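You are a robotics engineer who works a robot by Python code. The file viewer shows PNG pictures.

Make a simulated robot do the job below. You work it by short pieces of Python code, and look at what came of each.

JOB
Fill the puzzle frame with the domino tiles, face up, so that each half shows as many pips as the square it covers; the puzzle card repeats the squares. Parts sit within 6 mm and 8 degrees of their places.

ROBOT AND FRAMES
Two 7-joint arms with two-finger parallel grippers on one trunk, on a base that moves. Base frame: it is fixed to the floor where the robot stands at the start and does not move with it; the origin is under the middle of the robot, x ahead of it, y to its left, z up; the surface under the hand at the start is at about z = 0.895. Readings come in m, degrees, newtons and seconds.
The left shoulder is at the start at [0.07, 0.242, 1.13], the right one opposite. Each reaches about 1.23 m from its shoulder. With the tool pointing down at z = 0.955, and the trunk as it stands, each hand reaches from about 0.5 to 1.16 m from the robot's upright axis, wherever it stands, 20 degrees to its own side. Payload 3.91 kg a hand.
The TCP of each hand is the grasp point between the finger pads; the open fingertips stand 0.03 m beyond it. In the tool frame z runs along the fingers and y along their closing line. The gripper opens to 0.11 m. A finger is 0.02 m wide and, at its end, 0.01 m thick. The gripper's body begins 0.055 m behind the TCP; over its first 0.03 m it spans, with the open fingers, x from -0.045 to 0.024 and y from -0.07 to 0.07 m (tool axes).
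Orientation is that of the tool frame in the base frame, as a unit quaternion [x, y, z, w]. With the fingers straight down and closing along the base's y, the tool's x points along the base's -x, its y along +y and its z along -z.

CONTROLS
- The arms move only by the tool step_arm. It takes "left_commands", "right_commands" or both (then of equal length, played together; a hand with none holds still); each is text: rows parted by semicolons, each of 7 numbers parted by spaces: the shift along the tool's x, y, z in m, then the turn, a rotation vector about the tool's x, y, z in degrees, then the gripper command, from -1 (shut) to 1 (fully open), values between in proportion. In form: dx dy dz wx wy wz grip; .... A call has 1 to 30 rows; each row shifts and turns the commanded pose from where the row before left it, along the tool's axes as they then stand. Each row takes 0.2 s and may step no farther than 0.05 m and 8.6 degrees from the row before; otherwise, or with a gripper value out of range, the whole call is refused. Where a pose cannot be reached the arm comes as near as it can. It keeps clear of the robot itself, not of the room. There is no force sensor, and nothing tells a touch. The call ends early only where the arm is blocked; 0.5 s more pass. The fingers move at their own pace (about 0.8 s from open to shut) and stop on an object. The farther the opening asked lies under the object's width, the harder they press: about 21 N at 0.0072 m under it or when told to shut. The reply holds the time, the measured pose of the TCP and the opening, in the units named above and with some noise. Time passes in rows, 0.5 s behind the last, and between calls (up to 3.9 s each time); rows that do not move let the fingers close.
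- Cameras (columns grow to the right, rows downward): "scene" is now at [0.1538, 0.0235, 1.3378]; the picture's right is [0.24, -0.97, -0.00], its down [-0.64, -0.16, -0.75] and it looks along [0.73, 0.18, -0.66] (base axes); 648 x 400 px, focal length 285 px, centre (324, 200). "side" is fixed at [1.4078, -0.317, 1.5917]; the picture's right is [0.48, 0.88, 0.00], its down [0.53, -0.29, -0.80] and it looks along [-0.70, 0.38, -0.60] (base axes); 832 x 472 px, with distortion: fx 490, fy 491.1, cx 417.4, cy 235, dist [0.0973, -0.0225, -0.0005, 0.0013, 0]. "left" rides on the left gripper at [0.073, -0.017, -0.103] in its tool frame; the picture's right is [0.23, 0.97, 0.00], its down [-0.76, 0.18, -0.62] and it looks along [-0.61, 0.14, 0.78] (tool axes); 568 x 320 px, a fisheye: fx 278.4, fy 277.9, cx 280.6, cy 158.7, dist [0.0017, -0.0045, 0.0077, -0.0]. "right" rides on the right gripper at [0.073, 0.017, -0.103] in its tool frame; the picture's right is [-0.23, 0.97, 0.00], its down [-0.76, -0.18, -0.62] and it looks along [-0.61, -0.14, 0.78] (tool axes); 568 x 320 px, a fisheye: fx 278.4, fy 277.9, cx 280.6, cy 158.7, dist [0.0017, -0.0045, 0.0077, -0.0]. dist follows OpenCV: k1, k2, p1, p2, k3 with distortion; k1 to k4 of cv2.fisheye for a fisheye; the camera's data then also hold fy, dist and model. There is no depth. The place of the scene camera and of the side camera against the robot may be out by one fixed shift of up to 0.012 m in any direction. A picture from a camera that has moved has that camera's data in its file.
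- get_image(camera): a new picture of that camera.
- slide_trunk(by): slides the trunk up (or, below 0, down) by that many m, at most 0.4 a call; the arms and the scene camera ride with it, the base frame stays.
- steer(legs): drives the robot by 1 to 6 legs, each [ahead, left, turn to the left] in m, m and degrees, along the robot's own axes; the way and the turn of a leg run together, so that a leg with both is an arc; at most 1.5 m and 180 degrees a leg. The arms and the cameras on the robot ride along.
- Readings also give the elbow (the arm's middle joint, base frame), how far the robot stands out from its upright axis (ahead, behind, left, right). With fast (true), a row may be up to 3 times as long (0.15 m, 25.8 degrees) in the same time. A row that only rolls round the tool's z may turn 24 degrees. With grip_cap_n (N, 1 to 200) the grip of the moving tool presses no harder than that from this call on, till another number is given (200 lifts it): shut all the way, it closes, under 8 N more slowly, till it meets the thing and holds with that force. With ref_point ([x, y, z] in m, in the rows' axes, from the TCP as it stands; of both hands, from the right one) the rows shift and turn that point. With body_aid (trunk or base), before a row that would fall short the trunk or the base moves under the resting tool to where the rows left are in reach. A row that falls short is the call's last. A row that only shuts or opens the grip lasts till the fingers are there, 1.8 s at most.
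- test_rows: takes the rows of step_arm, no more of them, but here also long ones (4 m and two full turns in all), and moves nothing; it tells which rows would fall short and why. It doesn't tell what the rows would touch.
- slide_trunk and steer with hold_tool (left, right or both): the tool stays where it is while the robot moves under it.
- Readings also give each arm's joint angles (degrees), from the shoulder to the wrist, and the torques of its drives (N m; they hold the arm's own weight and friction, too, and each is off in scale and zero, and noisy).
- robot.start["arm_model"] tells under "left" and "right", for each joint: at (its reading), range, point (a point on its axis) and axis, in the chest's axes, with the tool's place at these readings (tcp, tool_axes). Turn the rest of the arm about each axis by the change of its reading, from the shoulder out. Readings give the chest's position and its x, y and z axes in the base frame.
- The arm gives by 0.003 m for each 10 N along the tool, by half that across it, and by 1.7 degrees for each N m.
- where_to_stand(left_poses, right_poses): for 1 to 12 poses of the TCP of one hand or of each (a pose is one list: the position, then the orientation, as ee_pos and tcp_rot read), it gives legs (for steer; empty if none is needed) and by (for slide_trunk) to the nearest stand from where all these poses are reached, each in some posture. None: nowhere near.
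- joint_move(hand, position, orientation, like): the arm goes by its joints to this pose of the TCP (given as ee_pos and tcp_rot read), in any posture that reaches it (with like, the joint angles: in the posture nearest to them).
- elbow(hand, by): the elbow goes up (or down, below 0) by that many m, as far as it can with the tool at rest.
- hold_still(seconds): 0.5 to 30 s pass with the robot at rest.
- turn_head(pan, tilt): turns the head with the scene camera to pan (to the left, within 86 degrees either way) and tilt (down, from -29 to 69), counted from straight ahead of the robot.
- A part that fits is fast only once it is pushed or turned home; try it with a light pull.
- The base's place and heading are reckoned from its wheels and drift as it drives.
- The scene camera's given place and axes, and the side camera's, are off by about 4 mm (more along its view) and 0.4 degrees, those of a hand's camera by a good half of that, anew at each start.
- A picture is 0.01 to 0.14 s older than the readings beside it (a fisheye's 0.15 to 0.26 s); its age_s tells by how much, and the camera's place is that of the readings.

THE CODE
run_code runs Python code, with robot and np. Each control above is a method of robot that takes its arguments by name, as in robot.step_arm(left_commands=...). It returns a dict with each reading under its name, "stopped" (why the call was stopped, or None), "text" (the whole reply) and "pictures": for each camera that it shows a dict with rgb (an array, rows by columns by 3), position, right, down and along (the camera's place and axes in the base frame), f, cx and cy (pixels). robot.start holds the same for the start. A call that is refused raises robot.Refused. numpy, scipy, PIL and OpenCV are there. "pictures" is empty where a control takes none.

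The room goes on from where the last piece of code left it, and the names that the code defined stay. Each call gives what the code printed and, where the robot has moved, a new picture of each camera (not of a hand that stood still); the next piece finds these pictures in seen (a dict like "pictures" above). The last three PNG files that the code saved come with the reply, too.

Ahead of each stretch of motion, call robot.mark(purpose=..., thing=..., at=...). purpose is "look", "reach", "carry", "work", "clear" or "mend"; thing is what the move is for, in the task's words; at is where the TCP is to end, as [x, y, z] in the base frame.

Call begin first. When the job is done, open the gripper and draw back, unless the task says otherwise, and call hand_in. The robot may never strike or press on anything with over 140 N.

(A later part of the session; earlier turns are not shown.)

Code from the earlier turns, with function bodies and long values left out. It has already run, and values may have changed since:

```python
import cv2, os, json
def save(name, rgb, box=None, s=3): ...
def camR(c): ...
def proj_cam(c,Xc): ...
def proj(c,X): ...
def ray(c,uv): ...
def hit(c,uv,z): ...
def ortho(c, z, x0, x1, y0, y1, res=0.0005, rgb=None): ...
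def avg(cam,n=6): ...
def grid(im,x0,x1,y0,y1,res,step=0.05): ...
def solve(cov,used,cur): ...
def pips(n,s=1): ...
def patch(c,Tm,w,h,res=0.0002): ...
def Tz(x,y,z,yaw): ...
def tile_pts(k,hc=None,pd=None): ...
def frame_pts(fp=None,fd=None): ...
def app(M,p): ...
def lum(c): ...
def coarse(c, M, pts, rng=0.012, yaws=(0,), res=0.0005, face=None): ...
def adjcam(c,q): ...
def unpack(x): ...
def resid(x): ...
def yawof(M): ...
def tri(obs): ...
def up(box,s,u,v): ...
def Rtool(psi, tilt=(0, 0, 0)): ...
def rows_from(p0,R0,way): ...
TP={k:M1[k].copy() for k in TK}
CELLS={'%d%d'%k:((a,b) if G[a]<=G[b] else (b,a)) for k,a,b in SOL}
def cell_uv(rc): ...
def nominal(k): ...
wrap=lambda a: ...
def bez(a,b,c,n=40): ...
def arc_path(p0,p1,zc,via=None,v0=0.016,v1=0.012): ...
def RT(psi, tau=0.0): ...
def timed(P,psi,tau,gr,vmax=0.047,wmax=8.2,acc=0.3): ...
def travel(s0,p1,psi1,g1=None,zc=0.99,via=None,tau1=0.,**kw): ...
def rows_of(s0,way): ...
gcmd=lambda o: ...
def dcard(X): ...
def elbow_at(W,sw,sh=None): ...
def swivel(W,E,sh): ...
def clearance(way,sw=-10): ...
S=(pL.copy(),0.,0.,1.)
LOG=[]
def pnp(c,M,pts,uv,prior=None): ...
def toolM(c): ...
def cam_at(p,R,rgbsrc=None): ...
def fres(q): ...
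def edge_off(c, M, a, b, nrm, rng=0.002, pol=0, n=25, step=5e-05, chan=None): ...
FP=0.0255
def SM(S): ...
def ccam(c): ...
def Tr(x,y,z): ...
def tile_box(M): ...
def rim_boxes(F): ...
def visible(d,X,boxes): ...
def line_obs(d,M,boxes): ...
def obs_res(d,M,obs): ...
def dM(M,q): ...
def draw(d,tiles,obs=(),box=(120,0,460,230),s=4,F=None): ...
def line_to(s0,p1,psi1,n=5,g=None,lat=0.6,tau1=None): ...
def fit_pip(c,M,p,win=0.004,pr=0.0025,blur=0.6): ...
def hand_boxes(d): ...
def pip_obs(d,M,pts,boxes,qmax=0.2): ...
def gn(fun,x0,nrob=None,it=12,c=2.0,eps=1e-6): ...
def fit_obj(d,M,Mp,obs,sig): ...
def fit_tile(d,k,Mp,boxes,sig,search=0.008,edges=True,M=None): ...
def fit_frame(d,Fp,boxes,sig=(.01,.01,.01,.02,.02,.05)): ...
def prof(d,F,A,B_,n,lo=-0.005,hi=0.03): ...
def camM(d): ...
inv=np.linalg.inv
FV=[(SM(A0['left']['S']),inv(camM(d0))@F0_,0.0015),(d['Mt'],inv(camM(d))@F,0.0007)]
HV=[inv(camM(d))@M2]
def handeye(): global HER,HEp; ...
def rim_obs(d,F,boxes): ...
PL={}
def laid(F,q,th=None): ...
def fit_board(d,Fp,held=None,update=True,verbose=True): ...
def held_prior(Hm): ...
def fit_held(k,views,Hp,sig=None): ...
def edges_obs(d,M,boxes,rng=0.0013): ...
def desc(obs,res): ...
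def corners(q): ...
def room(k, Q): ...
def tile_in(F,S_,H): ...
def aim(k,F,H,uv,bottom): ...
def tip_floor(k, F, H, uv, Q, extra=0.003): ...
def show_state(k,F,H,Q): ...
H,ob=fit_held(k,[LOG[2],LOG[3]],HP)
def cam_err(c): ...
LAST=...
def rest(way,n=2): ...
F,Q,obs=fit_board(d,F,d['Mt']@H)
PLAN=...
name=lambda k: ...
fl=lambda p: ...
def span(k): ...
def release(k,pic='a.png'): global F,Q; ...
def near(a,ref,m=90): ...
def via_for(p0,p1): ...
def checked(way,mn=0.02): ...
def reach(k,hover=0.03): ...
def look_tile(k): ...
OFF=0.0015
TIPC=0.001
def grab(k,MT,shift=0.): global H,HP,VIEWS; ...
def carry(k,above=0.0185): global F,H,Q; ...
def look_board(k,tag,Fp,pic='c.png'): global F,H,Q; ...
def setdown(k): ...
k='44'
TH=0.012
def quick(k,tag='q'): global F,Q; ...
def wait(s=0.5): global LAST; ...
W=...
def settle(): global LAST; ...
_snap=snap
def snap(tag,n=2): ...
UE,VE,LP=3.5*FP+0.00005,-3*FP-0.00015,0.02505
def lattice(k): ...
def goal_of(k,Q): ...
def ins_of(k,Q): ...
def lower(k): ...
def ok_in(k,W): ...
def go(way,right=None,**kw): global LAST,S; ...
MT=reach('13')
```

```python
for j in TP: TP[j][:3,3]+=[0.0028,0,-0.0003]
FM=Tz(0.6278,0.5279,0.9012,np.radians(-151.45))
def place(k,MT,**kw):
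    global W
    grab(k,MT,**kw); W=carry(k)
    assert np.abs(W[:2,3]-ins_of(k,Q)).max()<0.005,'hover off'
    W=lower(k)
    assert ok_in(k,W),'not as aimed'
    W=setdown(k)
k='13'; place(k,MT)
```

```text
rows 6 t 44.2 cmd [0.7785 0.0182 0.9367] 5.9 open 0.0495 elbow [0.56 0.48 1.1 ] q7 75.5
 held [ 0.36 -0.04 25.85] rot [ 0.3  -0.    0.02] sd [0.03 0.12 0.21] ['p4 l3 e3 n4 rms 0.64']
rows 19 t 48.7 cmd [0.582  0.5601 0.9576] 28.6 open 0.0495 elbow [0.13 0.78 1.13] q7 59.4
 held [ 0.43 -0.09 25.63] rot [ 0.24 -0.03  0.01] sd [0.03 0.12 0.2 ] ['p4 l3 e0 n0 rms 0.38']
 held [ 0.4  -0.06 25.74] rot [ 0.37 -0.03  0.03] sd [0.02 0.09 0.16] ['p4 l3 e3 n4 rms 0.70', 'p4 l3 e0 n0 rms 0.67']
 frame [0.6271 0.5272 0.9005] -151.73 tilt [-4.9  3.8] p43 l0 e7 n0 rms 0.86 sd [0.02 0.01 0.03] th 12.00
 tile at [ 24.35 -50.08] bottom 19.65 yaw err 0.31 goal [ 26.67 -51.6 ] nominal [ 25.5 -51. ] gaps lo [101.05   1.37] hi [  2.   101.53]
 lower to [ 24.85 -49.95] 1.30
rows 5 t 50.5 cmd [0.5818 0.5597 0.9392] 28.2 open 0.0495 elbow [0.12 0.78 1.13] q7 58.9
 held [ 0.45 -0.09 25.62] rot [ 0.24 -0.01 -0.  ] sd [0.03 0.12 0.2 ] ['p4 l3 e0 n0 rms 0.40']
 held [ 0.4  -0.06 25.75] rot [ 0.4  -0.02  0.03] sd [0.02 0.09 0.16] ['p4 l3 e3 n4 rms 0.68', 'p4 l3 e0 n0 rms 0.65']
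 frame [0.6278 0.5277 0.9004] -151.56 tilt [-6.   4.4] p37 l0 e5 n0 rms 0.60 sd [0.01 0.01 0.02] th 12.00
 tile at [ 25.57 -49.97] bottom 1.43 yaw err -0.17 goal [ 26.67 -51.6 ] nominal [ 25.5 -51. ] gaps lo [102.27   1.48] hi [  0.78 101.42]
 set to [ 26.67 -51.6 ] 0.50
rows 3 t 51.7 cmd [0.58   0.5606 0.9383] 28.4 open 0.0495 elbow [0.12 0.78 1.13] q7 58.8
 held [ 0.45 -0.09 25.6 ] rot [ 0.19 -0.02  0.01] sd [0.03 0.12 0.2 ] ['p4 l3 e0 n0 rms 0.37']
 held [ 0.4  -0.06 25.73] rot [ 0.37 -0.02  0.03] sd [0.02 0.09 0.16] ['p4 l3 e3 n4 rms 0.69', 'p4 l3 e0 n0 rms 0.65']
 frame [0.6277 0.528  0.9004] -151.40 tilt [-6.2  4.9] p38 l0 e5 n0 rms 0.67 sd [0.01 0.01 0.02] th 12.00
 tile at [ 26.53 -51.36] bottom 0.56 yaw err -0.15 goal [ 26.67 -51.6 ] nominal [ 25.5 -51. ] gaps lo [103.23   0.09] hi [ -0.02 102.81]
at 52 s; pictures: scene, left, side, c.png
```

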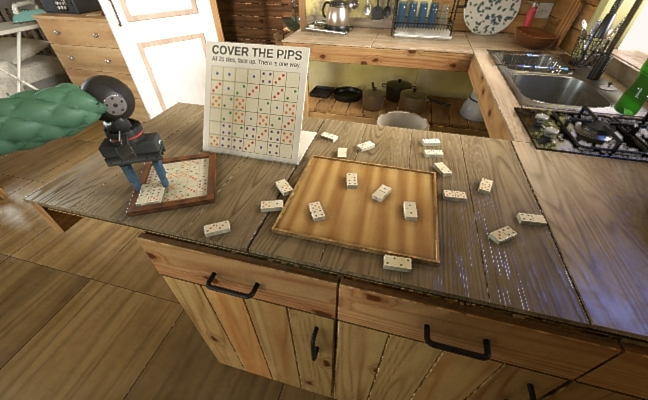

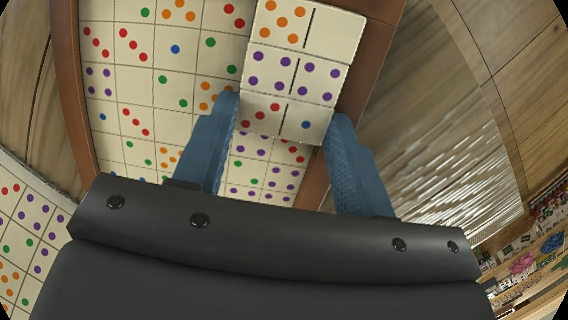

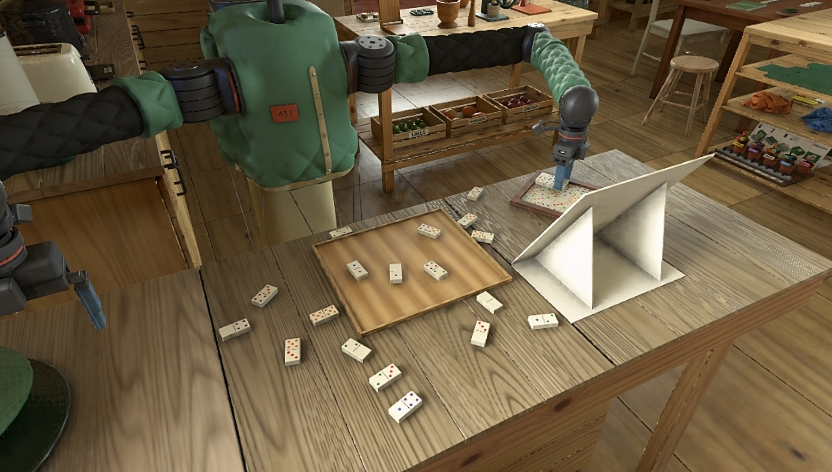

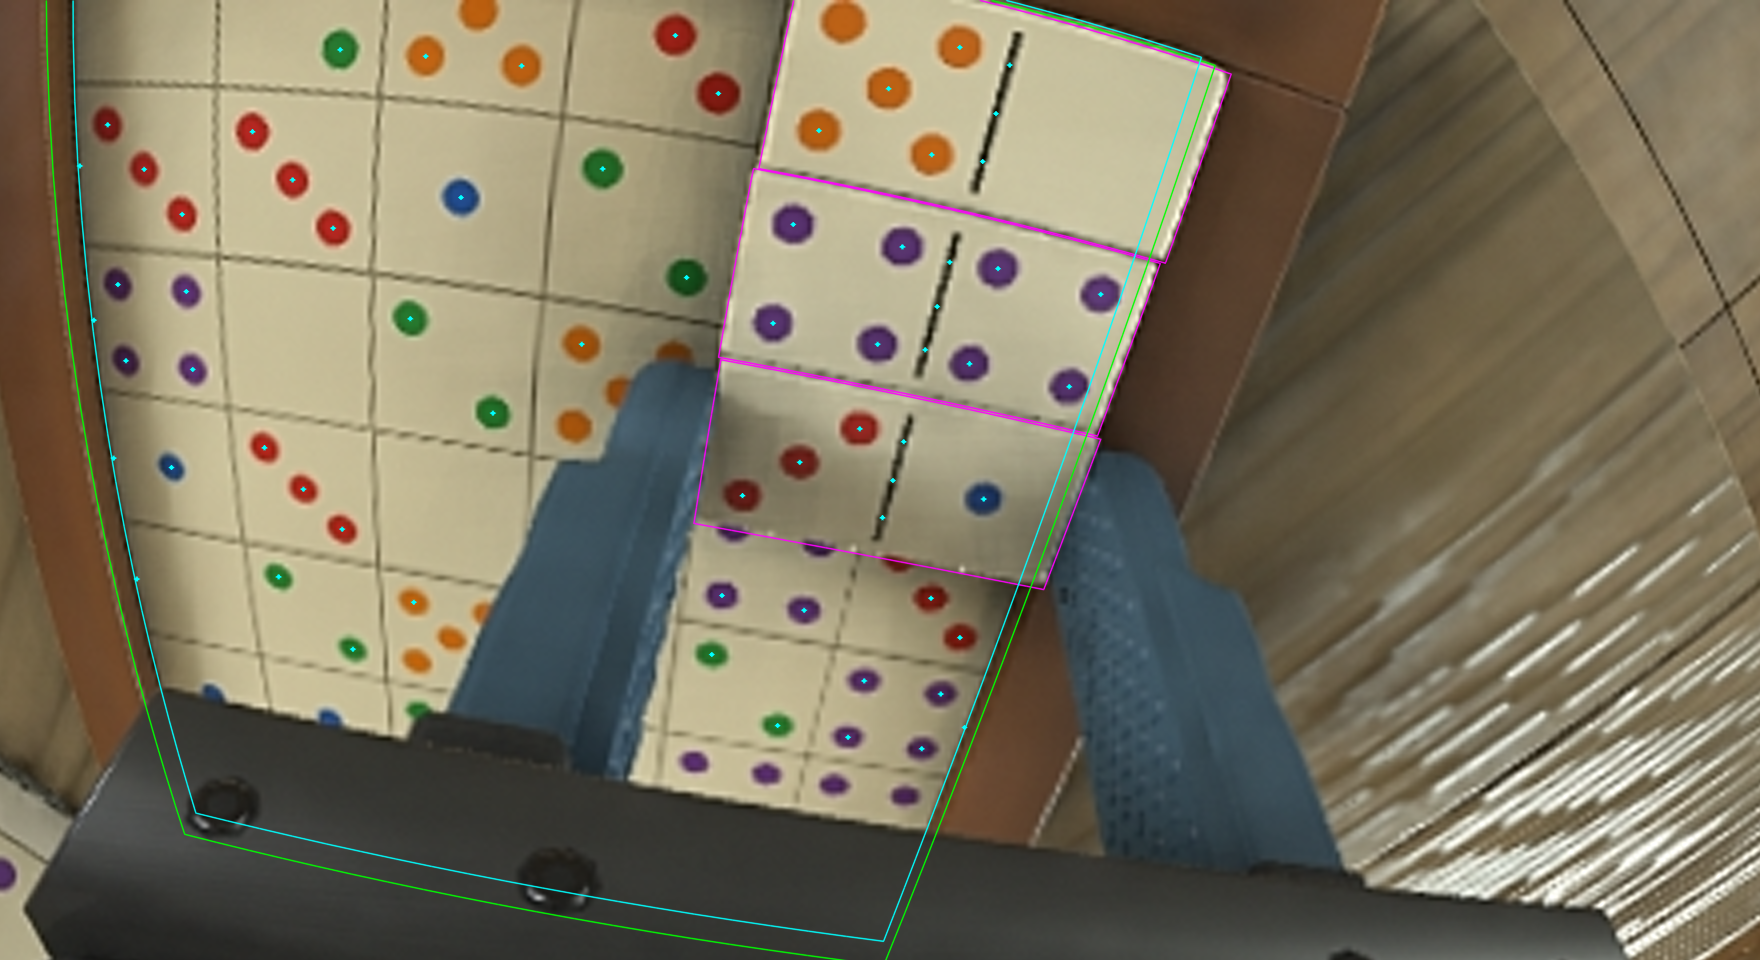

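```python
def note_view():
    d=ccam(LOG[-1]); FV.append((SM(S),inv(camM(d))@F,0.0007)); HV.append(inv(camM(d))@SM(S)@H)
note_view(); release('13'); k='34'; MT=reach(k); place(k,MT)
```

```text
rows 2 t 53.6 cmd [0.58   0.5606 0.9383] 28.4 open 0.0565 elbow [0.12 0.78 1.13] q7 59.0
 frame [0.6282 0.5287 0.9001] -151.39 tilt [-2.   3.4] p37 l0 e5 n0 rms 0.73 sd [0.01 0.01 0.02] th 12.00
  13 off nominal (1.15,-0.30,-0.3 deg) change (0.12,0.06) p4 l3 e0 n0 rms 0.31
  13 gaps lo [103.35   0.15] hi [ -0.07 102.75]
rows 23 t 59.8 cmd [ 0.622  -0.2481  0.9657] -52.5 open 0.038 elbow [0.61 0.26 1.12] q7 41.8
 tile 34 [ 0.6216 -0.2479  0.9049] -52.8 vs plan [-0.4  0.2 -0.8] -0.3 p7 l3 e6 n1 rms 0.34 sd [0.12 0.04 0.27]
rows 6 t 63.0 cmd [ 0.6216 -0.2479  0.9313] -52.8 open 0.0246 elbow [0.61 0.26 1.09] q7 41.7
 held [-0.29 -0.08 26.39] rot [-0.21 -0.18 -0.15] sd [0.16 0.04 0.28] ['p6 l3 e2 n1 rms 0.63']
rows 25 t 68.7 cmd [0.6085 0.5888 0.9581] 28.6 open 0.0246 elbow [0.14 0.78 1.12] q7 55.2
 held [-0.21 -0.13 26.2 ] rot [-0.11  0.17 -0.07] sd [0.16 0.05 0.29] ['p6 l3 e0 n0 rms 0.77']
 held [-0.24 -0.11 26.27] rot [-0.31 -0.09 -0.18] sd [0.13 0.04 0.23] ['p6 l3 e2 n1 rms 0.63', 'p6 l3 e0 n0 rms 0.82']
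 frame [0.6285 0.528  0.9015] -151.28 tilt [-5.6  7.9] p48 l0 e8 n0 rms 0.67 sd [0.02 0.01 0.05] th 11.98
 tile at [-12.02 -62.56] bottom 18.70 yaw err -0.35 goal [-10.9  -64.12] nominal [-12.8 -63.8] gaps lo [52.18  1.39] hi [  1.06 126.51]
 lower to [-12.46 -62.45] 1.30
rows 5 t 70.5 cmd [0.6091 0.5888 0.9407] 28.9 open 0.0246 elbow [0.14 0.78 1.13] q7 55.7
 held [-0.16 -0.14 26.12] rot [-0.07  0.15 -0.03] sd [0.16 0.05 0.28] ['p6 l3 e0 n0 rms 0.75']
 held [-0.23 -0.11 26.26] rot [-0.31 -0.07 -0.18] sd [0.13 0.04 0.23] ['p6 l3 e2 n1 rms 0.63', 'p6 l3 e0 n0 rms 0.82']
 frame [0.6275 0.5279 0.9006] -151.43 tilt [1.2 6.2] p43 l0 e3 n0 rms 0.71 sd [0.02 0.01 0.04] th 12.02
 tile at [-13.14 -62.17] bottom 2.20 yaw err 0.15 goal [-10.9  -64.12] nominal [-12.8 -63.8] gaps lo [51.06  1.78] hi [  2.14 126.12]
 set to [-10.9  -64.12] 0.50
rows 3 t 71.7 cmd [0.6062 0.5894 0.939 ] 28.7 open 0.0246 elbow [0.13 0.78 1.12] q7 55.7
 held [-0.23 -0.14 26.24] rot [-0.11  0.02 -0.04] sd [0.16 0.05 0.28] ['p6 l3 e0 n0 rms 0.65']
 held [-0.28 -0.11 26.34] rot [-0.32 -0.14 -0.18] sd [0.13 0.04 0.24] ['p6 l3 e2 n1 rms 0.64', 'p6 l3 e0 n0 rms 0.74']
 frame [0.6279 0.5281 0.9004] -151.55 tilt [0.3 6. ] p40 l0 e4 n0 rms 0.70 sd [0.02 0.02 0.04] th 11.98
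 tile at [-10.37 -64.15] bottom 0.67 yaw err 0.11 goal [-10.67 -64.12] nominal [-12.8 -63.8] gaps lo [53.83 -0.2 ] hi [ -0.25 128.1 ]
at 72 s; pictures: scene, left, side, a.png, b.png, c.png
```

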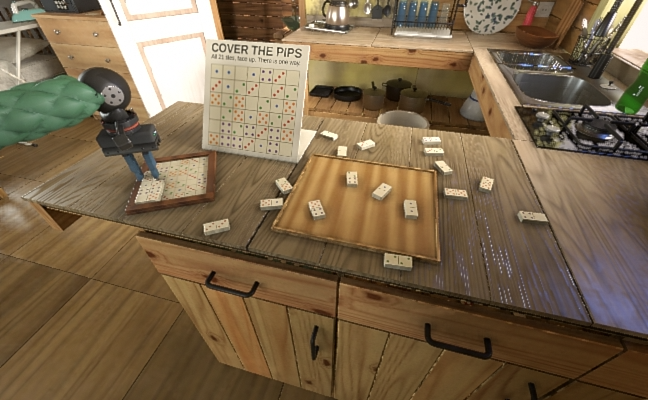

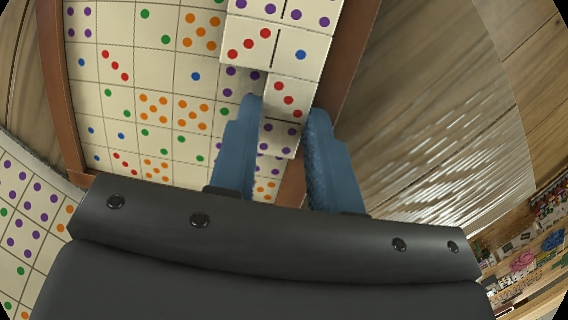

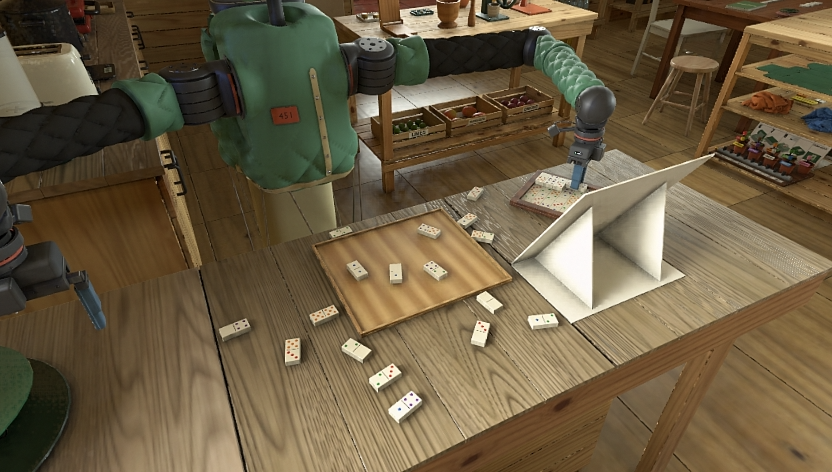

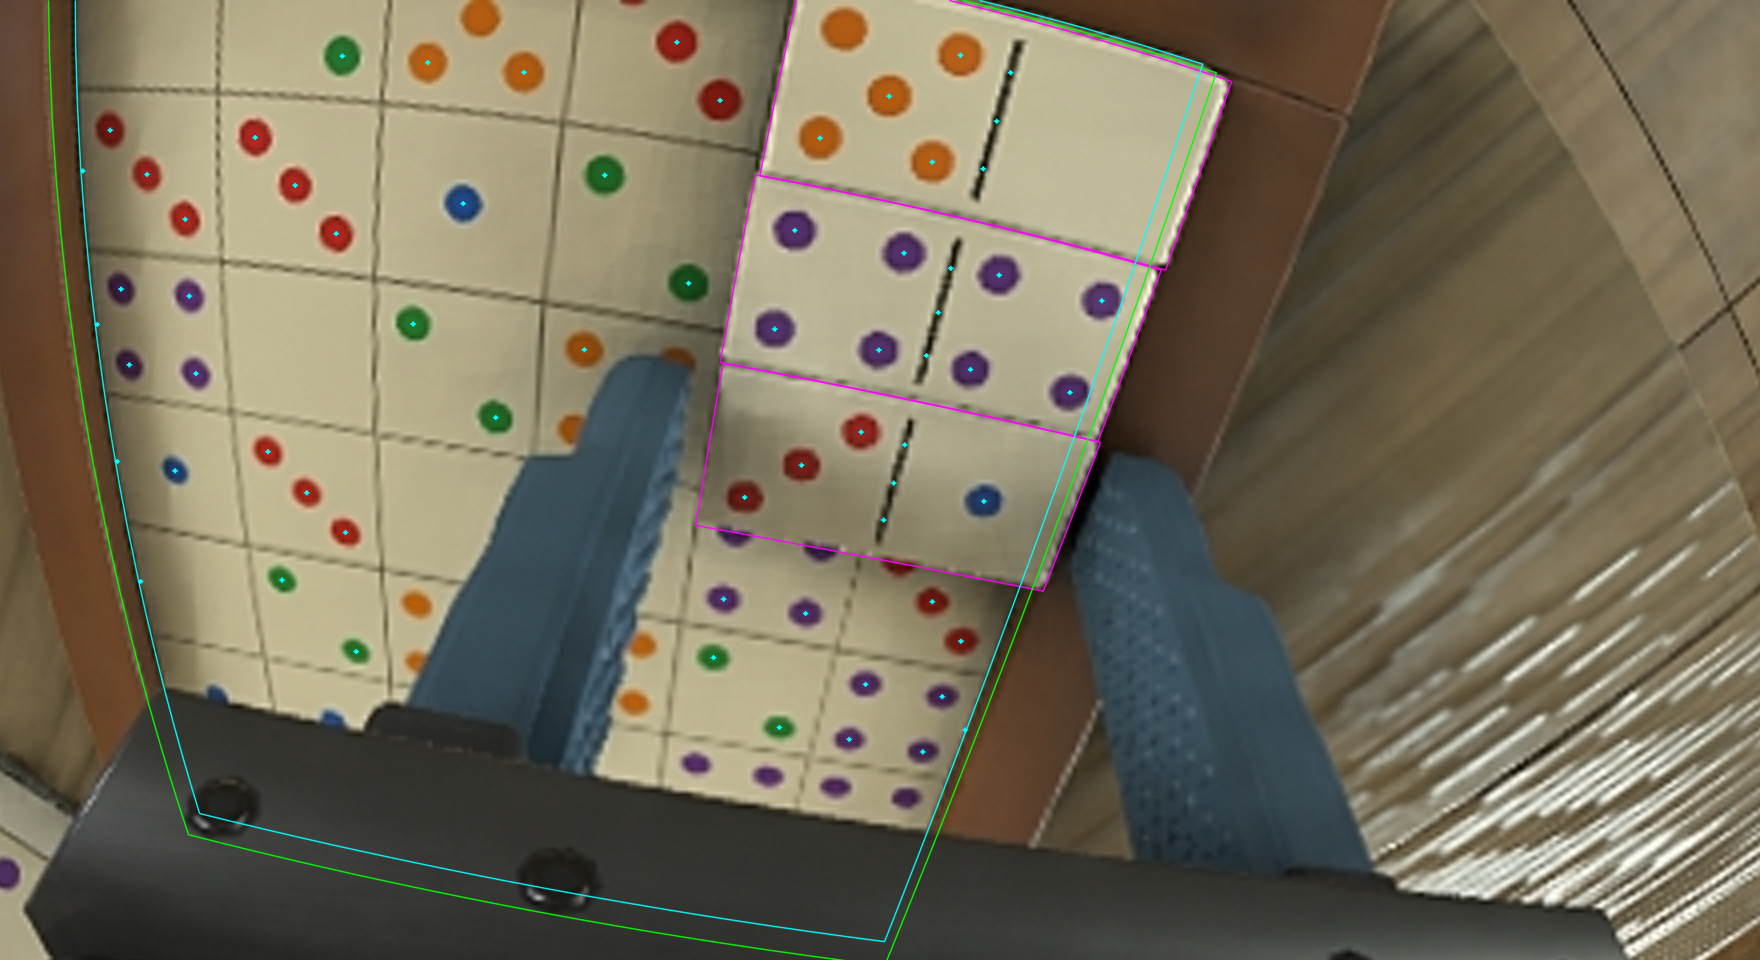

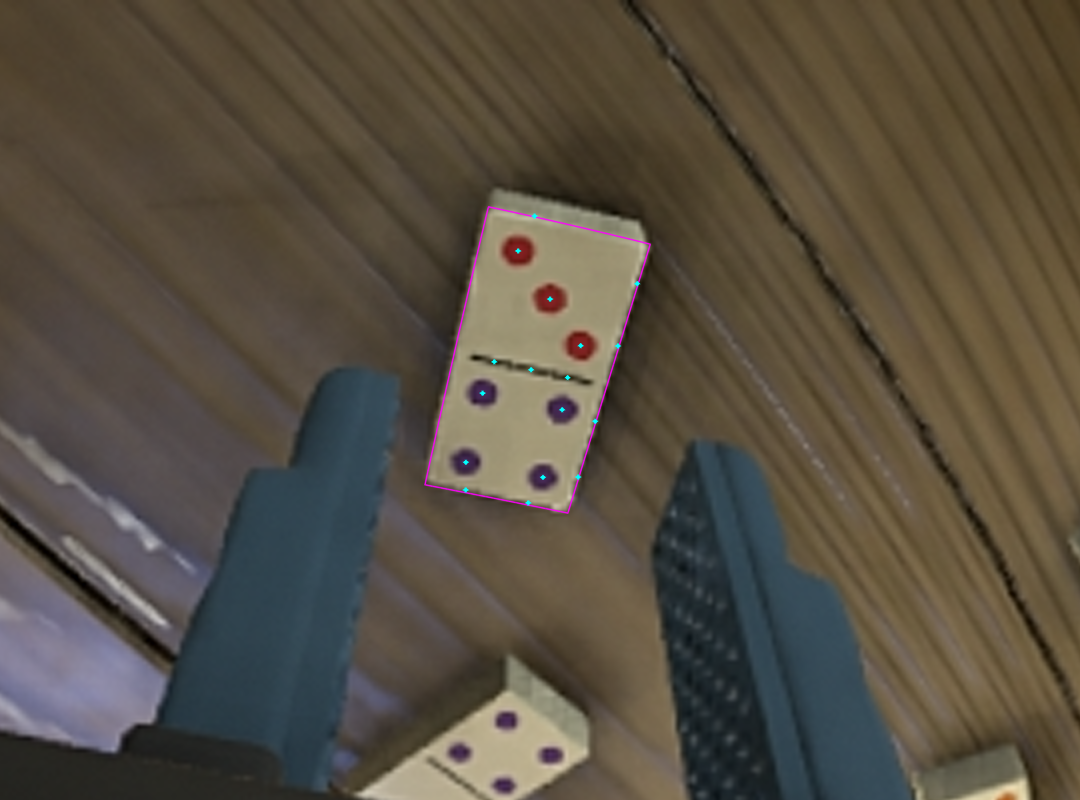

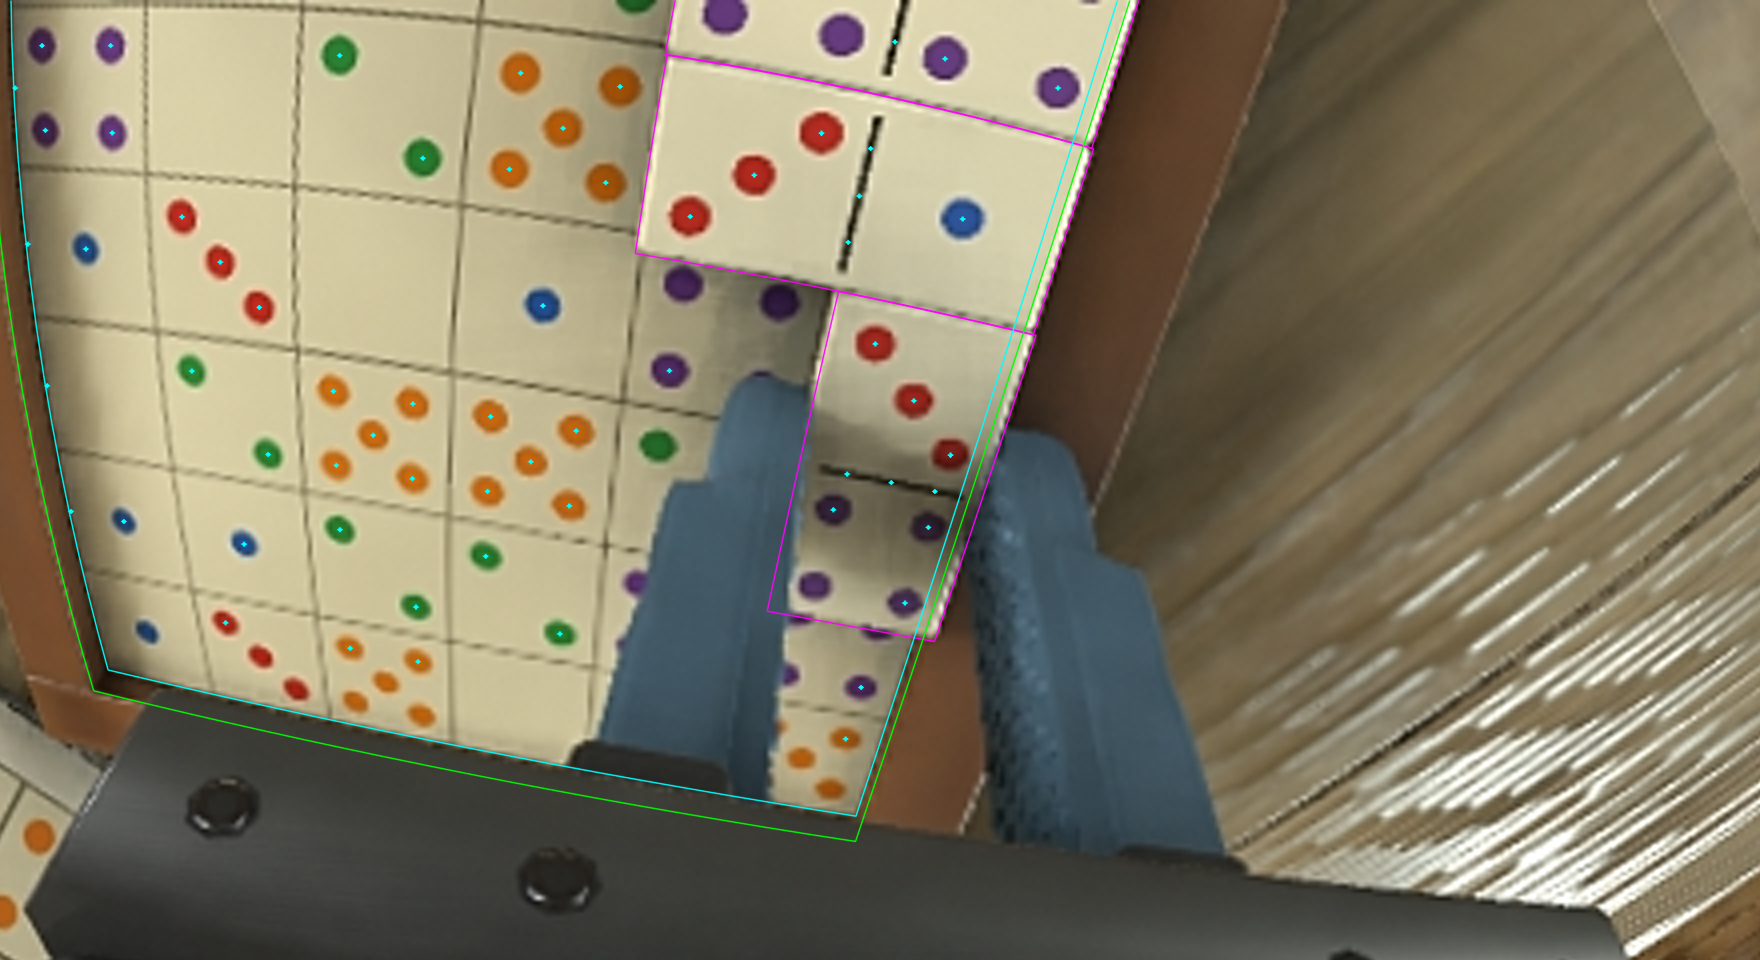

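```python
PICS={}
class _Keep:
    def __init__(s,a): s.a=a
    def save(s,n): PICS[n]=s.a
class _Img:
    fromarray=staticmethod(lambda a:_Keep(a))
import PIL.Image as PILImage
Image=_Img
def out(n='c.png',f=0.62): PILImage.fromarray(cv2.resize(PICS[n],None,fx=f,fy=f,interpolation=cv2.INTER_AREA)).save(n)
import io,contextlib
_fit_held=fit_held
def fit_held(k,views,Hp,sig=None):
    b=io.StringIO()
    with contextlib.redirect_stdout(b): r=_fit_held(k,views,Hp,sig)
    if views[-1]['tag'].startswith(('grip','set')) and views[0]['tag'].startswith('grip'): print(b.getvalue(),end='')
    return r
def cycle(prev,k,**kw):
    global MT
    note_view(); release(prev)
    lo,hi=room(prev,PL); assert np.abs(PL[prev][:2]-goal_of(prev,PL)[0]).max()<0.0015,'laid tile off'
    MT=reach(k); place(k,MT,**kw)
k='45'
try: cycle('34',k)
finally: out()
```

```text
rows 2 t 73.5 cmd [0.6062 0.5894 0.939 ] 28.7 open 0.0313 elbow [0.13 0.78 1.12] q7 55.6
 frame [0.6276 0.5283 0.9001] -151.54 tilt [-3.1  5.5] p41 l0 e4 n0 rms 0.71 sd [0.02 0.01 0.04] th 12.02
  34 off nominal (2.06,-0.43,0.1 deg) change (-0.32,-0.02) p7 l3 e0 n0 rms 0.39
  34 gaps lo [53.51 -0.23] hi [  0.1  128.13]
rows 15 t 78.0 cmd [0.5948 0.1464 0.9711] 30.0 open 0.0374 elbow [0.45 0.63 1.11] q7 108.8
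 tile 45 [0.5963 0.146  0.9104] 30.2 vs plan [ 1.5 -0.4 -0.7] 0.2 p9 l3 e6 n2 rms 0.46 sd [0.11 0.03 0.25]
rows 6 t 80.9 cmd [0.5963 0.146  0.9368] 30.2 open 0.0243 elbow [0.45 0.63 1.09] q7 108.8
 held [ 0.32 -0.07 26.04] rot [-0.34  0.01  0.46] sd [0.13 0.04 0.23] ['p8 l3 e2 n2 rms 0.73']
rows 17 t 85.2 cmd [0.653  0.613  0.9577] 28.6 open 0.0243 elbow [0.17 0.78 1.12] q7 52.0
 frame [0.6268 0.5278 0.9017] -151.72 tilt [-1.5  6.5] p30 l0 e6 n0 rms 0.62 sd [0.02 0.02 0.1 ] th 11.99
 tile at [-63.08 -62.31] bottom 18.38 yaw err 0.69 goal [-62.44 -64.12] nominal [-63.8 -63.8] gaps lo [1.12 1.64] hi [  2.39 126.26]
 lower to [-62.44 -62.45] 1.30
rows 5 t 86.8 cmd [0.6524 0.6127 0.9406] 27.9 open 0.0243 elbow [0.17 0.78 1.12] q7 51.1
 frame [0.6277 0.528  0.9006] -151.42 tilt [-4.6  6.7] p32 l0 e7 n0 rms 0.64 sd [0.02 0.02 0.07] th 12.08
 tile at [-62.   -62.38] bottom 2.26 yaw err -0.31 goal [-62.44 -64.12] nominal [-63.8 -63.8] gaps lo [2.2  1.57] hi [  1.33 126.33]
 set to [-62.44 -64.12] 0.50
rows 3 t 88.2 cmd [0.652  0.6144 0.9389] 28.2 open 0.0243 elbow [0.17 0.77 1.12] q7 51.4
 held [ 0.33 -0.07 25.95] rot [-0.44 -0.03  0.42] sd [0.1  0.03 0.18] ['p8 l3 e2 n2 rms 0.89', 'p8 l3 e0 n0 rms 0.72']
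 frame [0.628  0.5285 0.9007] -151.59 tilt [-6.3  6.3] p32 l0 e7 n0 rms 0.66 sd [0.02 0.02 0.07] th 12.03
 tile at [-61.75 -64.07] bottom 0.25 yaw err 0.18 goal [-62.45 -64.12] nominal [-63.8 -63.8] gaps lo [ 2.45 -0.12] hi [  1.05 128.02]
at 89 s; pictures: scene, left, side, c.png
```

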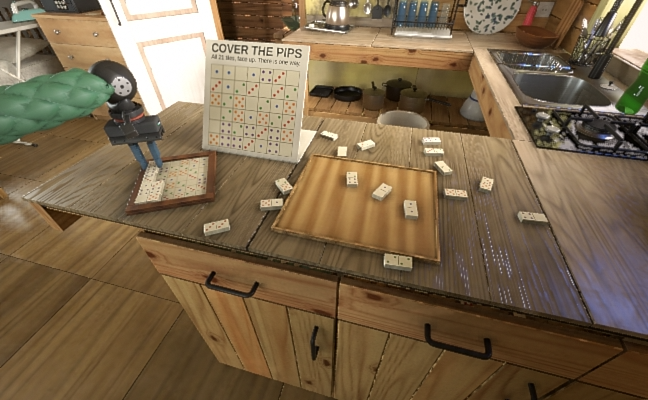

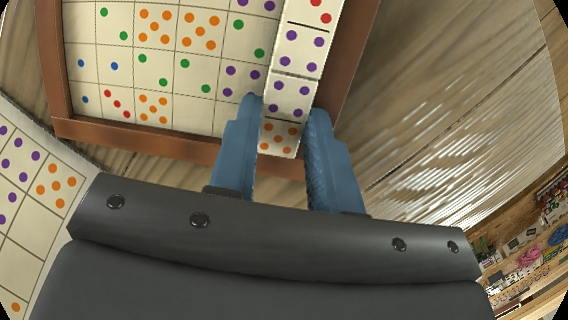

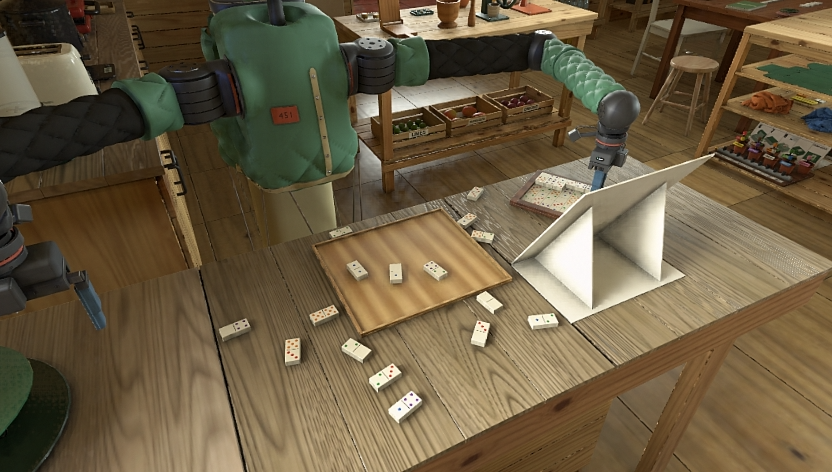

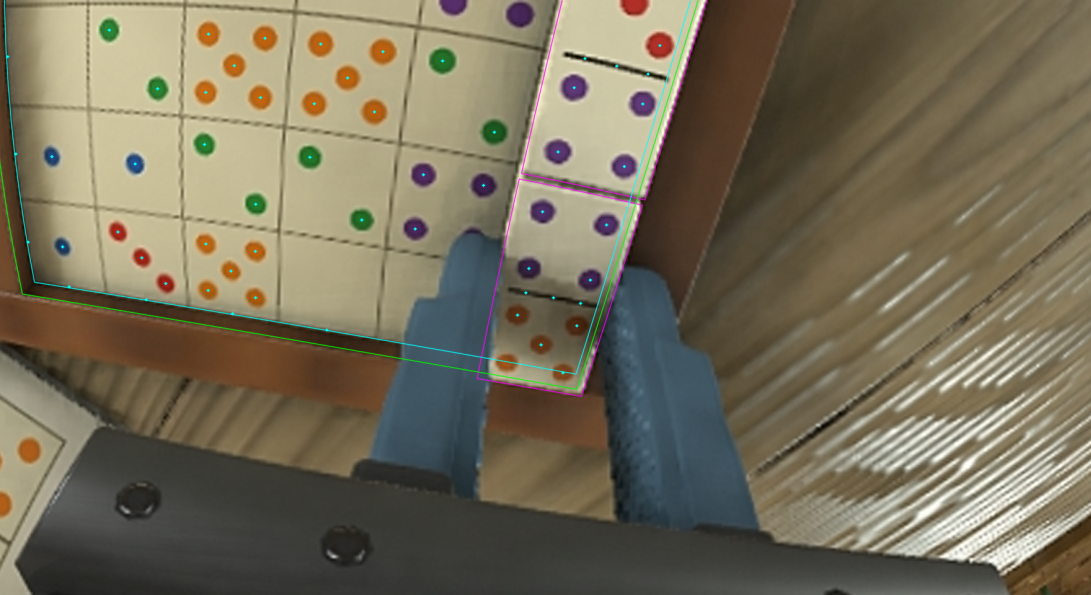

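```python
k='23'
try: cycle('45',k)
finally: out()
```

```text
rows 2 t 89.5 cmd [0.652  0.6144 0.9389] 28.2 open 0.0316 elbow [0.17 0.78 1.12] q7 51.3
 frame [0.6277 0.5281 0.9004] -151.59 tilt [-3.7  5.5] p32 l0 e6 n0 rms 0.67 sd [0.02 0.02 0.07] th 12.07
  45 off nominal (1.81,-0.42,-0.0 deg) change (-0.19,-0.10) p9 l3 e0 n0 rms 0.80
  45 gaps lo [ 2.26 -0.22] hi [  1.25 128.12]
rows 23 t 95.5 cmd [ 0.9164 -0.1202  0.9652] 10.9 open 0.0628 elbow [0.61 0.29 1.12] q7 69.3
 tile 23 [ 0.9167 -0.1201  0.905 ] 100.5 vs plan [ 0.3  0.2 -0.2] -0.3 p5 l3 e8 n4 rms 0.65 sd [0.04 0.11 0.24]
rows 6 t 98.9 cmd [ 0.9167 -0.1201  0.9314] 10.5 open 0.0495 elbow [0.61 0.29 1.1 ] q7 68.8
 held [-0.46 -0.07 25.73] rot [-0.22  0.14 -0.12] sd [0.04 0.11 0.18] ['p5 l3 e2 n4 rms 0.68']
rows 23 t 104.2 cmd [0.5669 0.5085 0.9574] 118.6 open 0.0495 elbow [0.14 0.78 1.13] q7 156.1
 frame [0.6282 0.5287 0.9022] -151.70 tilt [-5.7 -0.3] p42 l0 e5 n0 rms 0.70 sd [0.01 0.02 0.04] th 11.83
 tile at [ 63.38 -11.64] bottom 17.94 yaw err 0.08 goal [ 64.25 -13.94] nominal [ 63.8 -12.8] gaps lo [127.58   1.8 ] hi [ 0.82 75.59]
 lower to [ 62.7  -11.94] 1.30
rows 5 t 105.8 cmd [0.5674 0.5091 0.9408] 118.5 open 0.0495 elbow [0.14 0.78 1.13] q7 155.8
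 frame [0.6275 0.5277 0.9014] -151.78 tilt [-5.   0.4] p42 l0 e5 n0 rms 0.68 sd [0.01 0.01 0.03] th 11.86
 tile at [ 61.62 -12.4 ] bottom 2.10 yaw err 0.08 goal [ 64.25 -13.93] nominal [ 63.8 -12.8] gaps lo [125.82   1.03] hi [ 2.58 76.35]
 set to [ 64.25 -13.93] 0.50
rows 3 t 107.1 cmd [0.5644 0.5092 0.9392] 118.4 open 0.0495 elbow [0.14 0.78 1.13] q7 155.8
 held [-0.36 -0.1  25.66] rot [-0.44  0.26 -0.17] sd [0.02 0.07 0.13] ['p5 l3 e2 n4 rms 0.92', 'p5 l3 e0 n0 rms 0.93']
 frame [0.6272 0.5275 0.9013] -151.85 tilt [-5.   0.1] p39 l0 e5 n0 rms 0.69 sd [0.01 0.01 0.03] th 11.90
  44 off nominal (0.78,-0.47,-0.1 deg) change (-0.01,-0.52) p6 l3 e0 n0 rms 0.65
 tile at [ 63.89 -13.85] bottom 0.57 yaw err 0.08 goal [ 64.25 -14.02] nominal [ 63.8 -12.8] gaps lo [128.09   0.1 ] hi [ 0.31 77.8 ]
at 108 s; pictures: scene, left, side, c.png
```

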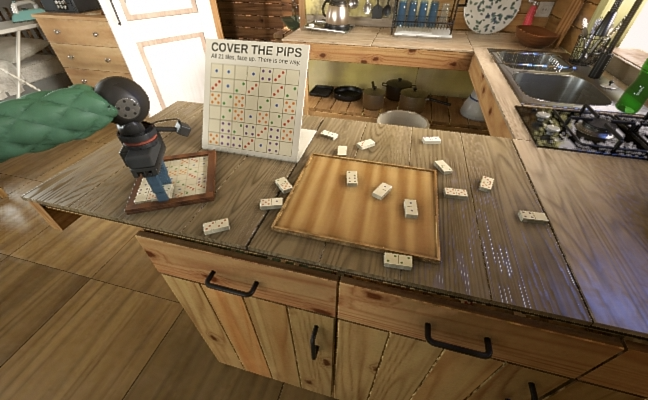

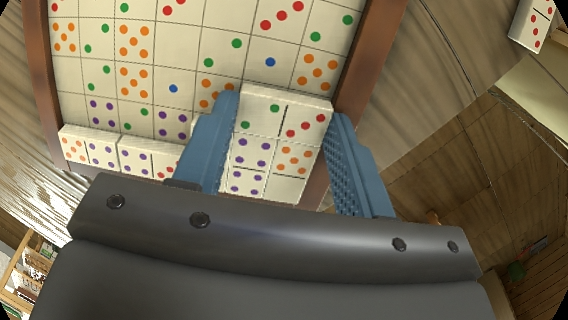

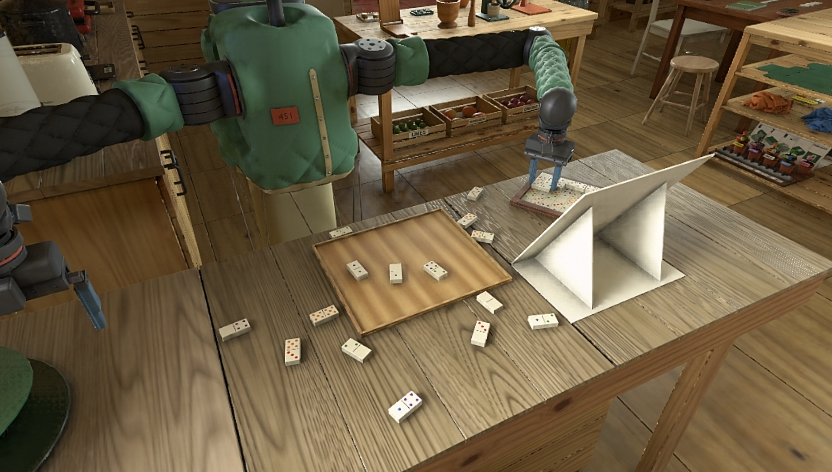

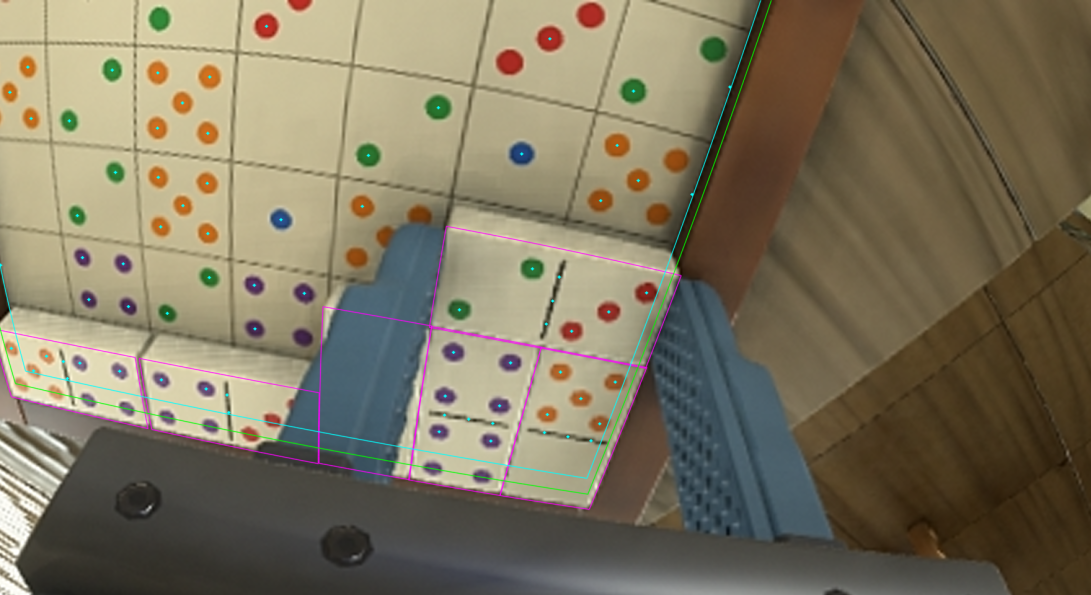

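```python
ERR=[]
keep=dict(PL); order_done=['05','44','13','34','45','23']
for c_ in LOG:
    t=c_['tag']; kk=t[-2:]
    if t[:-2] in('over','in','set','free','q') and kk in order_done[1:]:
        PL={j:keep[j] for j in order_done[:order_done.index(kk)]}; d_=ccam(c_)
        bx=hand_boxes(d_)+[(d_['Mt']@Tr(0,0,.032),np.array([.027,.027,.008]))]+[tile_box(laid(FM,PL[j])) for j in PL]
        F_,o_,r_,sd_=fit_frame(d_,FM,bx); tip=app(d_['Mt'],[0,0,.03])
        e=(app(inv(F_),tip)-app(inv(FM),tip))*1000; rd=(c_['ee']-c_['S'][0])@FM[:3,:3]*1000
        print(t,'cmd uv',(app(inv(FM),tip)*1000).round(1),'err',e.round(2),'tilt',(F_[2,:2]*1000).round(1),'reading',rd.round(1))
PL=keep
```

```text
over44 cmd uv [ 51.3 -48.9  26.6] err [-0.   -1.96  0.68] tilt [-3.6  8.7] reading [ 3.3 -0.3 -0.3]
in44 cmd uv [ 50.2 -47.8   9.2] err [-0.08 -0.15  0.82] tilt [-3.   8.2] reading [ 2.1 -0.9  1.7]
set44 cmd uv [ 51.8 -51.2   8.2] err [-0.7   1.65  1.23] tilt [-2.5  8.1] reading [2.3 0.1 2.1]
q44 cmd uv [ 51.8 -51.2   8.2] err [-0.7   1.65  1.23] tilt [-2.5  8.2] reading [2.3 0.1 2.1]
q44 cmd uv [ 51.8 -51.2   8.2] err [0.04 0.16 0.63] tilt [-3.5  8.2] reading [2.  0.3 1.9]
q44 cmd uv [ 51.8 -51.2   8.2] err [0.12 0.17 0.66] tilt [-3.3  8.2] reading [2.  0.3 1.9]
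free44 cmd uv [ 51.8 -51.2   8.2] err [-0.06  0.01  0.4 ] tilt [-6.7  8.5] reading [1.7 0.1 1.7]
over13 cmd uv [ 24.8 -50.1  26.4] err [-0.84 -0.01  1.04] tilt [-5.   4.1] reading [ 0.5 -0.3  2. ]
in13 cmd uv [ 25.2 -49.9   8. ] err [-0.03 -0.11  1.18] tilt [-6.1  4.6] reading [ 2.4 -0.4  0.9]
set13 cmd uv [ 26.3 -51.6   7.1] err [-0.17  0.12  1.26] tilt [-6.4  5.1] reading [ 2.6 -0.9  2. ]
free13 cmd uv [ 26.3 -51.6   7.1] err [0.67 0.5  1.32] tilt [-1.9  3.5] reading [ 2.5 -1.2  2.5]
over34 cmd uv [-12.1 -62.7  26.9] err [0.36 0.01 0.1 ] tilt [-5.6  8.1] reading [ 2.2 -2.6  1.2]
in34 cmd uv [-12.6 -62.5   9.5] err [-0.28  0.16  0.98] tilt [1.1 6.4] reading [2.1 0.2 1.8]
set34 cmd uv [-10.4 -64.4   7.8] err [0.32 0.13 1.25] tilt [0.3 6.3] reading [ 3.2 -1.   2.8]
free34 cmd uv [-10.4 -64.4   7.8] err [0.12 0.47 1.43] tilt [-3.3  5.8] reading [ 2.8 -0.6  3. ]
over45 cmd uv [-62.8 -62.7  26.5] err [-0.63  0.28 -0.13] tilt [-2.3  7. ] reading [0.7 0.3 1.5]
in45 cmd uv [-62.2 -62.7   9.4] err [-0.13  0.25  0.8 ] tilt [-4.7  7.1] reading [ 1.8 -0.7  1.5]
set45 cmd uv [-62.6 -64.5   7.7] err [0.56 0.29 0.56] tilt [-6.5  6.6] reading [ 2.2 -0.1  1.6]
free45 cmd uv [-62.6 -64.5   7.7] err [0.18 0.12 0.97] tilt [-3.8  6.1] reading [ 1.8 -0.4  2. ]
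over23 cmd uv [ 62.8 -12.1  26.2] err [ 0.68  0.78 -0.66] tilt [-5.6 -0.2] reading [ 2.3 -0.9  0.6]
in23 cmd uv [ 62.  -12.4   9.6] err [-0.31  0.32  0.16] tilt [-5.1  0.3] reading [ 1.  -0.6  0.2]
set23 cmd uv [ 64.7 -13.9   8. ] err [-0.64  0.45  0.31] tilt [-5.5 -0. ] reading [ 1.  -1.1  1.1]
at 108 s; pictures: none, as the robot has not moved
```

```python
FI=FM@Tr(0.0001,-0.00015,-0.00085); DEPTH=0.0031
def local_err(F_):
    tip=app(SM(S),[0,0,.03]); return app(inv(F_),tip)-app(inv(FI),tip),wrap(yawof(F_)-yawof(FI))
def blend(F_,w,dz=0.):
    e,dy=local_err(F_); e=e+[0,0,dz]
    if np.abs(e[:2]).max()>0.0016 or abs(e[2])>0.002: print('  frame seen far from its mean',e*1000); w=0.9
    tip=app(SM(S),[0,0,.03]); pl=app(inv(FI),tip)+w*e; B_=Tz(0,0,0,np.radians(yawof(FI)+0.5*dy)); B_[:3,3]=tip-B_[:3,:3]@pl; return B_
def learn(F_,w=0.2):
    global FI
    e,dy=local_err(F_); FI=FI@Tr(*(-w*e))
def lower(k):
    Fb=blend(F,0.25,0.0007)
    g,off,lo,hi=goal_of(k,Q); t=ins_of(k,Q); need=max(tip_floor(k,Fb,H,g,Q),tip_floor(k,Fb,H,t,Q)); b=max(need+TIPC+0.0003,0.0013)
    tgt,psi=aim(k,Fb,H,t,b); print(' lower to',(t*1000).round(2),'%.2f'%(b*1000))
    go(rest(line_to(S,tgt,psi,4,lat=0.5),1)); W=look_board(k,'in',F); learn(F); return W
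def setdown(k):
    Fb=blend(F,0.7)
    g,off,lo,hi=goal_of(k,Q); need=tip_floor(k,Fb,H,g,Q); b=max(need+TIPC-0.0001,0.0005)
    if b>0.003:   # hanging above the floor: never reach over the rim
        if any(c==6 for r,c in CELLS[k]): g[0]=min(g[0],hi[0]-0.0002)
        if any(r==5 for r,c in CELLS[k]): g[1]=max(g[1],lo[1]+0.0002)
    tgt,psi=aim(k,Fb,H,g,b); print(' set to',(g*1000).round(2),'%.2f'%(b*1000))
    go(rest(line_to(S,tgt,psi,2,lat=1.0),1)); W=look_board(k,'set',F); learn(F); return W
def carry(k,above=0.018):
    global H,F,Q
    t=ins_of(k,PL); psi=near(yawof(FI),PLAN[k][2])
    Mt=SM((np.zeros(3),psi,S[2])); e=wrap(yawof(inv(FI)@Mt@H)-nominal(k)[2])
    assert abs(e)<5 or (k[0]==k[1] and abs(e)>175),e
    psi-=(e+90)%180-90; Mt=SM((np.zeros(3),psi,S[2]))
    tgt=app(FI,[*t,above+TH+0.0007])-app(Mt,H[:3,3])
    way=checked(rest(travel(S,tgt,psi,zc=0.99,via=via_for(S[0],tgt)),1))
    robot.mark(purpose='carry',thing=name(k),at=fl(tgt-[0,0,above-0.003])); go(way)
    return look_board(k,'over',FI)
k='15'
try: cycle('23',k)
finally: out()
```

```text
rows 2 t 108.6 cmd [0.5644 0.5092 0.9392] 118.4 open 0.0564 elbow [0.14 0.78 1.13] q7 155.3
 frame [0.627  0.5281 0.9018] -151.35 tilt [-5.7  0.3] p42 l0 e5 n0 rms 0.69 sd [0.01 0.01 0.03] th 11.91
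  23 off nominal (0.16,-1.15,-0.4 deg) change (0.02,-0.04) p5 l3 e0 n0 rms 0.57
  23 gaps lo [128.11   0.05] hi [ 0.29 77.85]
rows 28 t 115.7 cmd [0.5944 0.2544 0.965 ] -68.4 open 0.0381 elbow [0.36 0.7  1.1 ] q7 -0.7
 tile 15 [0.5952 0.2537 0.9049] 110.3 vs plan [ 0.8 -0.7 -0. ] -1.3 p6 l3 e6 n1 rms 0.40 sd [0.13 0.04 0.29]
rows 6 t 118.8 cmd [0.5952 0.2537 0.9318] -69.7 open 0.0244 elbow [0.36 0.7  1.09] q7 -2.3
 held [-0.21 -0.04 26.45] rot [0.17 0.36 0.11] sd [0.14 0.04 0.25] ['p6 l3 e2 n1 rms 0.58']
rows 18 t 123.4 cmd [0.5785 0.4867 0.9575] 28.4 open 0.0244 elbow [0.16 0.78 1.12] q7 68.2
 frame [0.628  0.5279 0.9005] -151.48 tilt [0.6 2. ] p15 l0 e4 n0 rms 0.91 sd [0.05 0.02 0.07] th 11.99
 tile at [63.05 12.67] bottom 18.53 yaw err 0.04 goal [64.25 11.03] nominal [63.8 12.8] gaps lo [127.25   1.42] hi [ 1.15 51.28]
 lower to [62.7  12.75] 4.93
rows 5 t 125.1 cmd [0.5786 0.4868 0.9435] 28.4 open 0.0244 elbow [0.16 0.78 1.12] q7 68.1
 frame [0.6278 0.5283 0.9003] -151.49 tilt [1. 1.] p13 l0 e3 n0 rms 1.07 sd [0.05 0.02 0.06] th 11.96
 tile at [62.91 13.01] bottom 4.78 yaw err -0.01 goal [64.25 11.03] nominal [63.8 12.8] gaps lo [127.11   1.73] hi [ 1.29 50.94]
 set to [64.   11.03] 4.49
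rows 3 t 126.2 cmd [0.5766 0.4879 0.9432] 28.4 open 0.0243 elbow [0.16 0.78 1.12] q7 68.0
 held [-0.2  -0.06 26.39] rot [0.24 0.32 0.1 ] sd [0.11 0.03 0.2 ] ['p6 l3 e2 n1 rms 0.65', 'p6 l3 e0 n0 rms 0.67']
 frame [0.6272 0.528  0.9005] -151.46 tilt [1.3 2. ] p13 l0 e3 n0 rms 1.01 sd [0.05 0.02 0.06] th 12.01
  23 off nominal (0.52,-1.32,-0.2 deg) change (0.26,-0.13) p3 l0 e0 n0 rms 0.74
 tile at [63.43 11.12] bottom 4.28 yaw err 0.01 goal [64.25 11.03] nominal [63.8 12.8] gaps lo [127.63   0.08] hi [ 0.77 52.83]
at 127 s; pictures: scene, left, side, c.png
```

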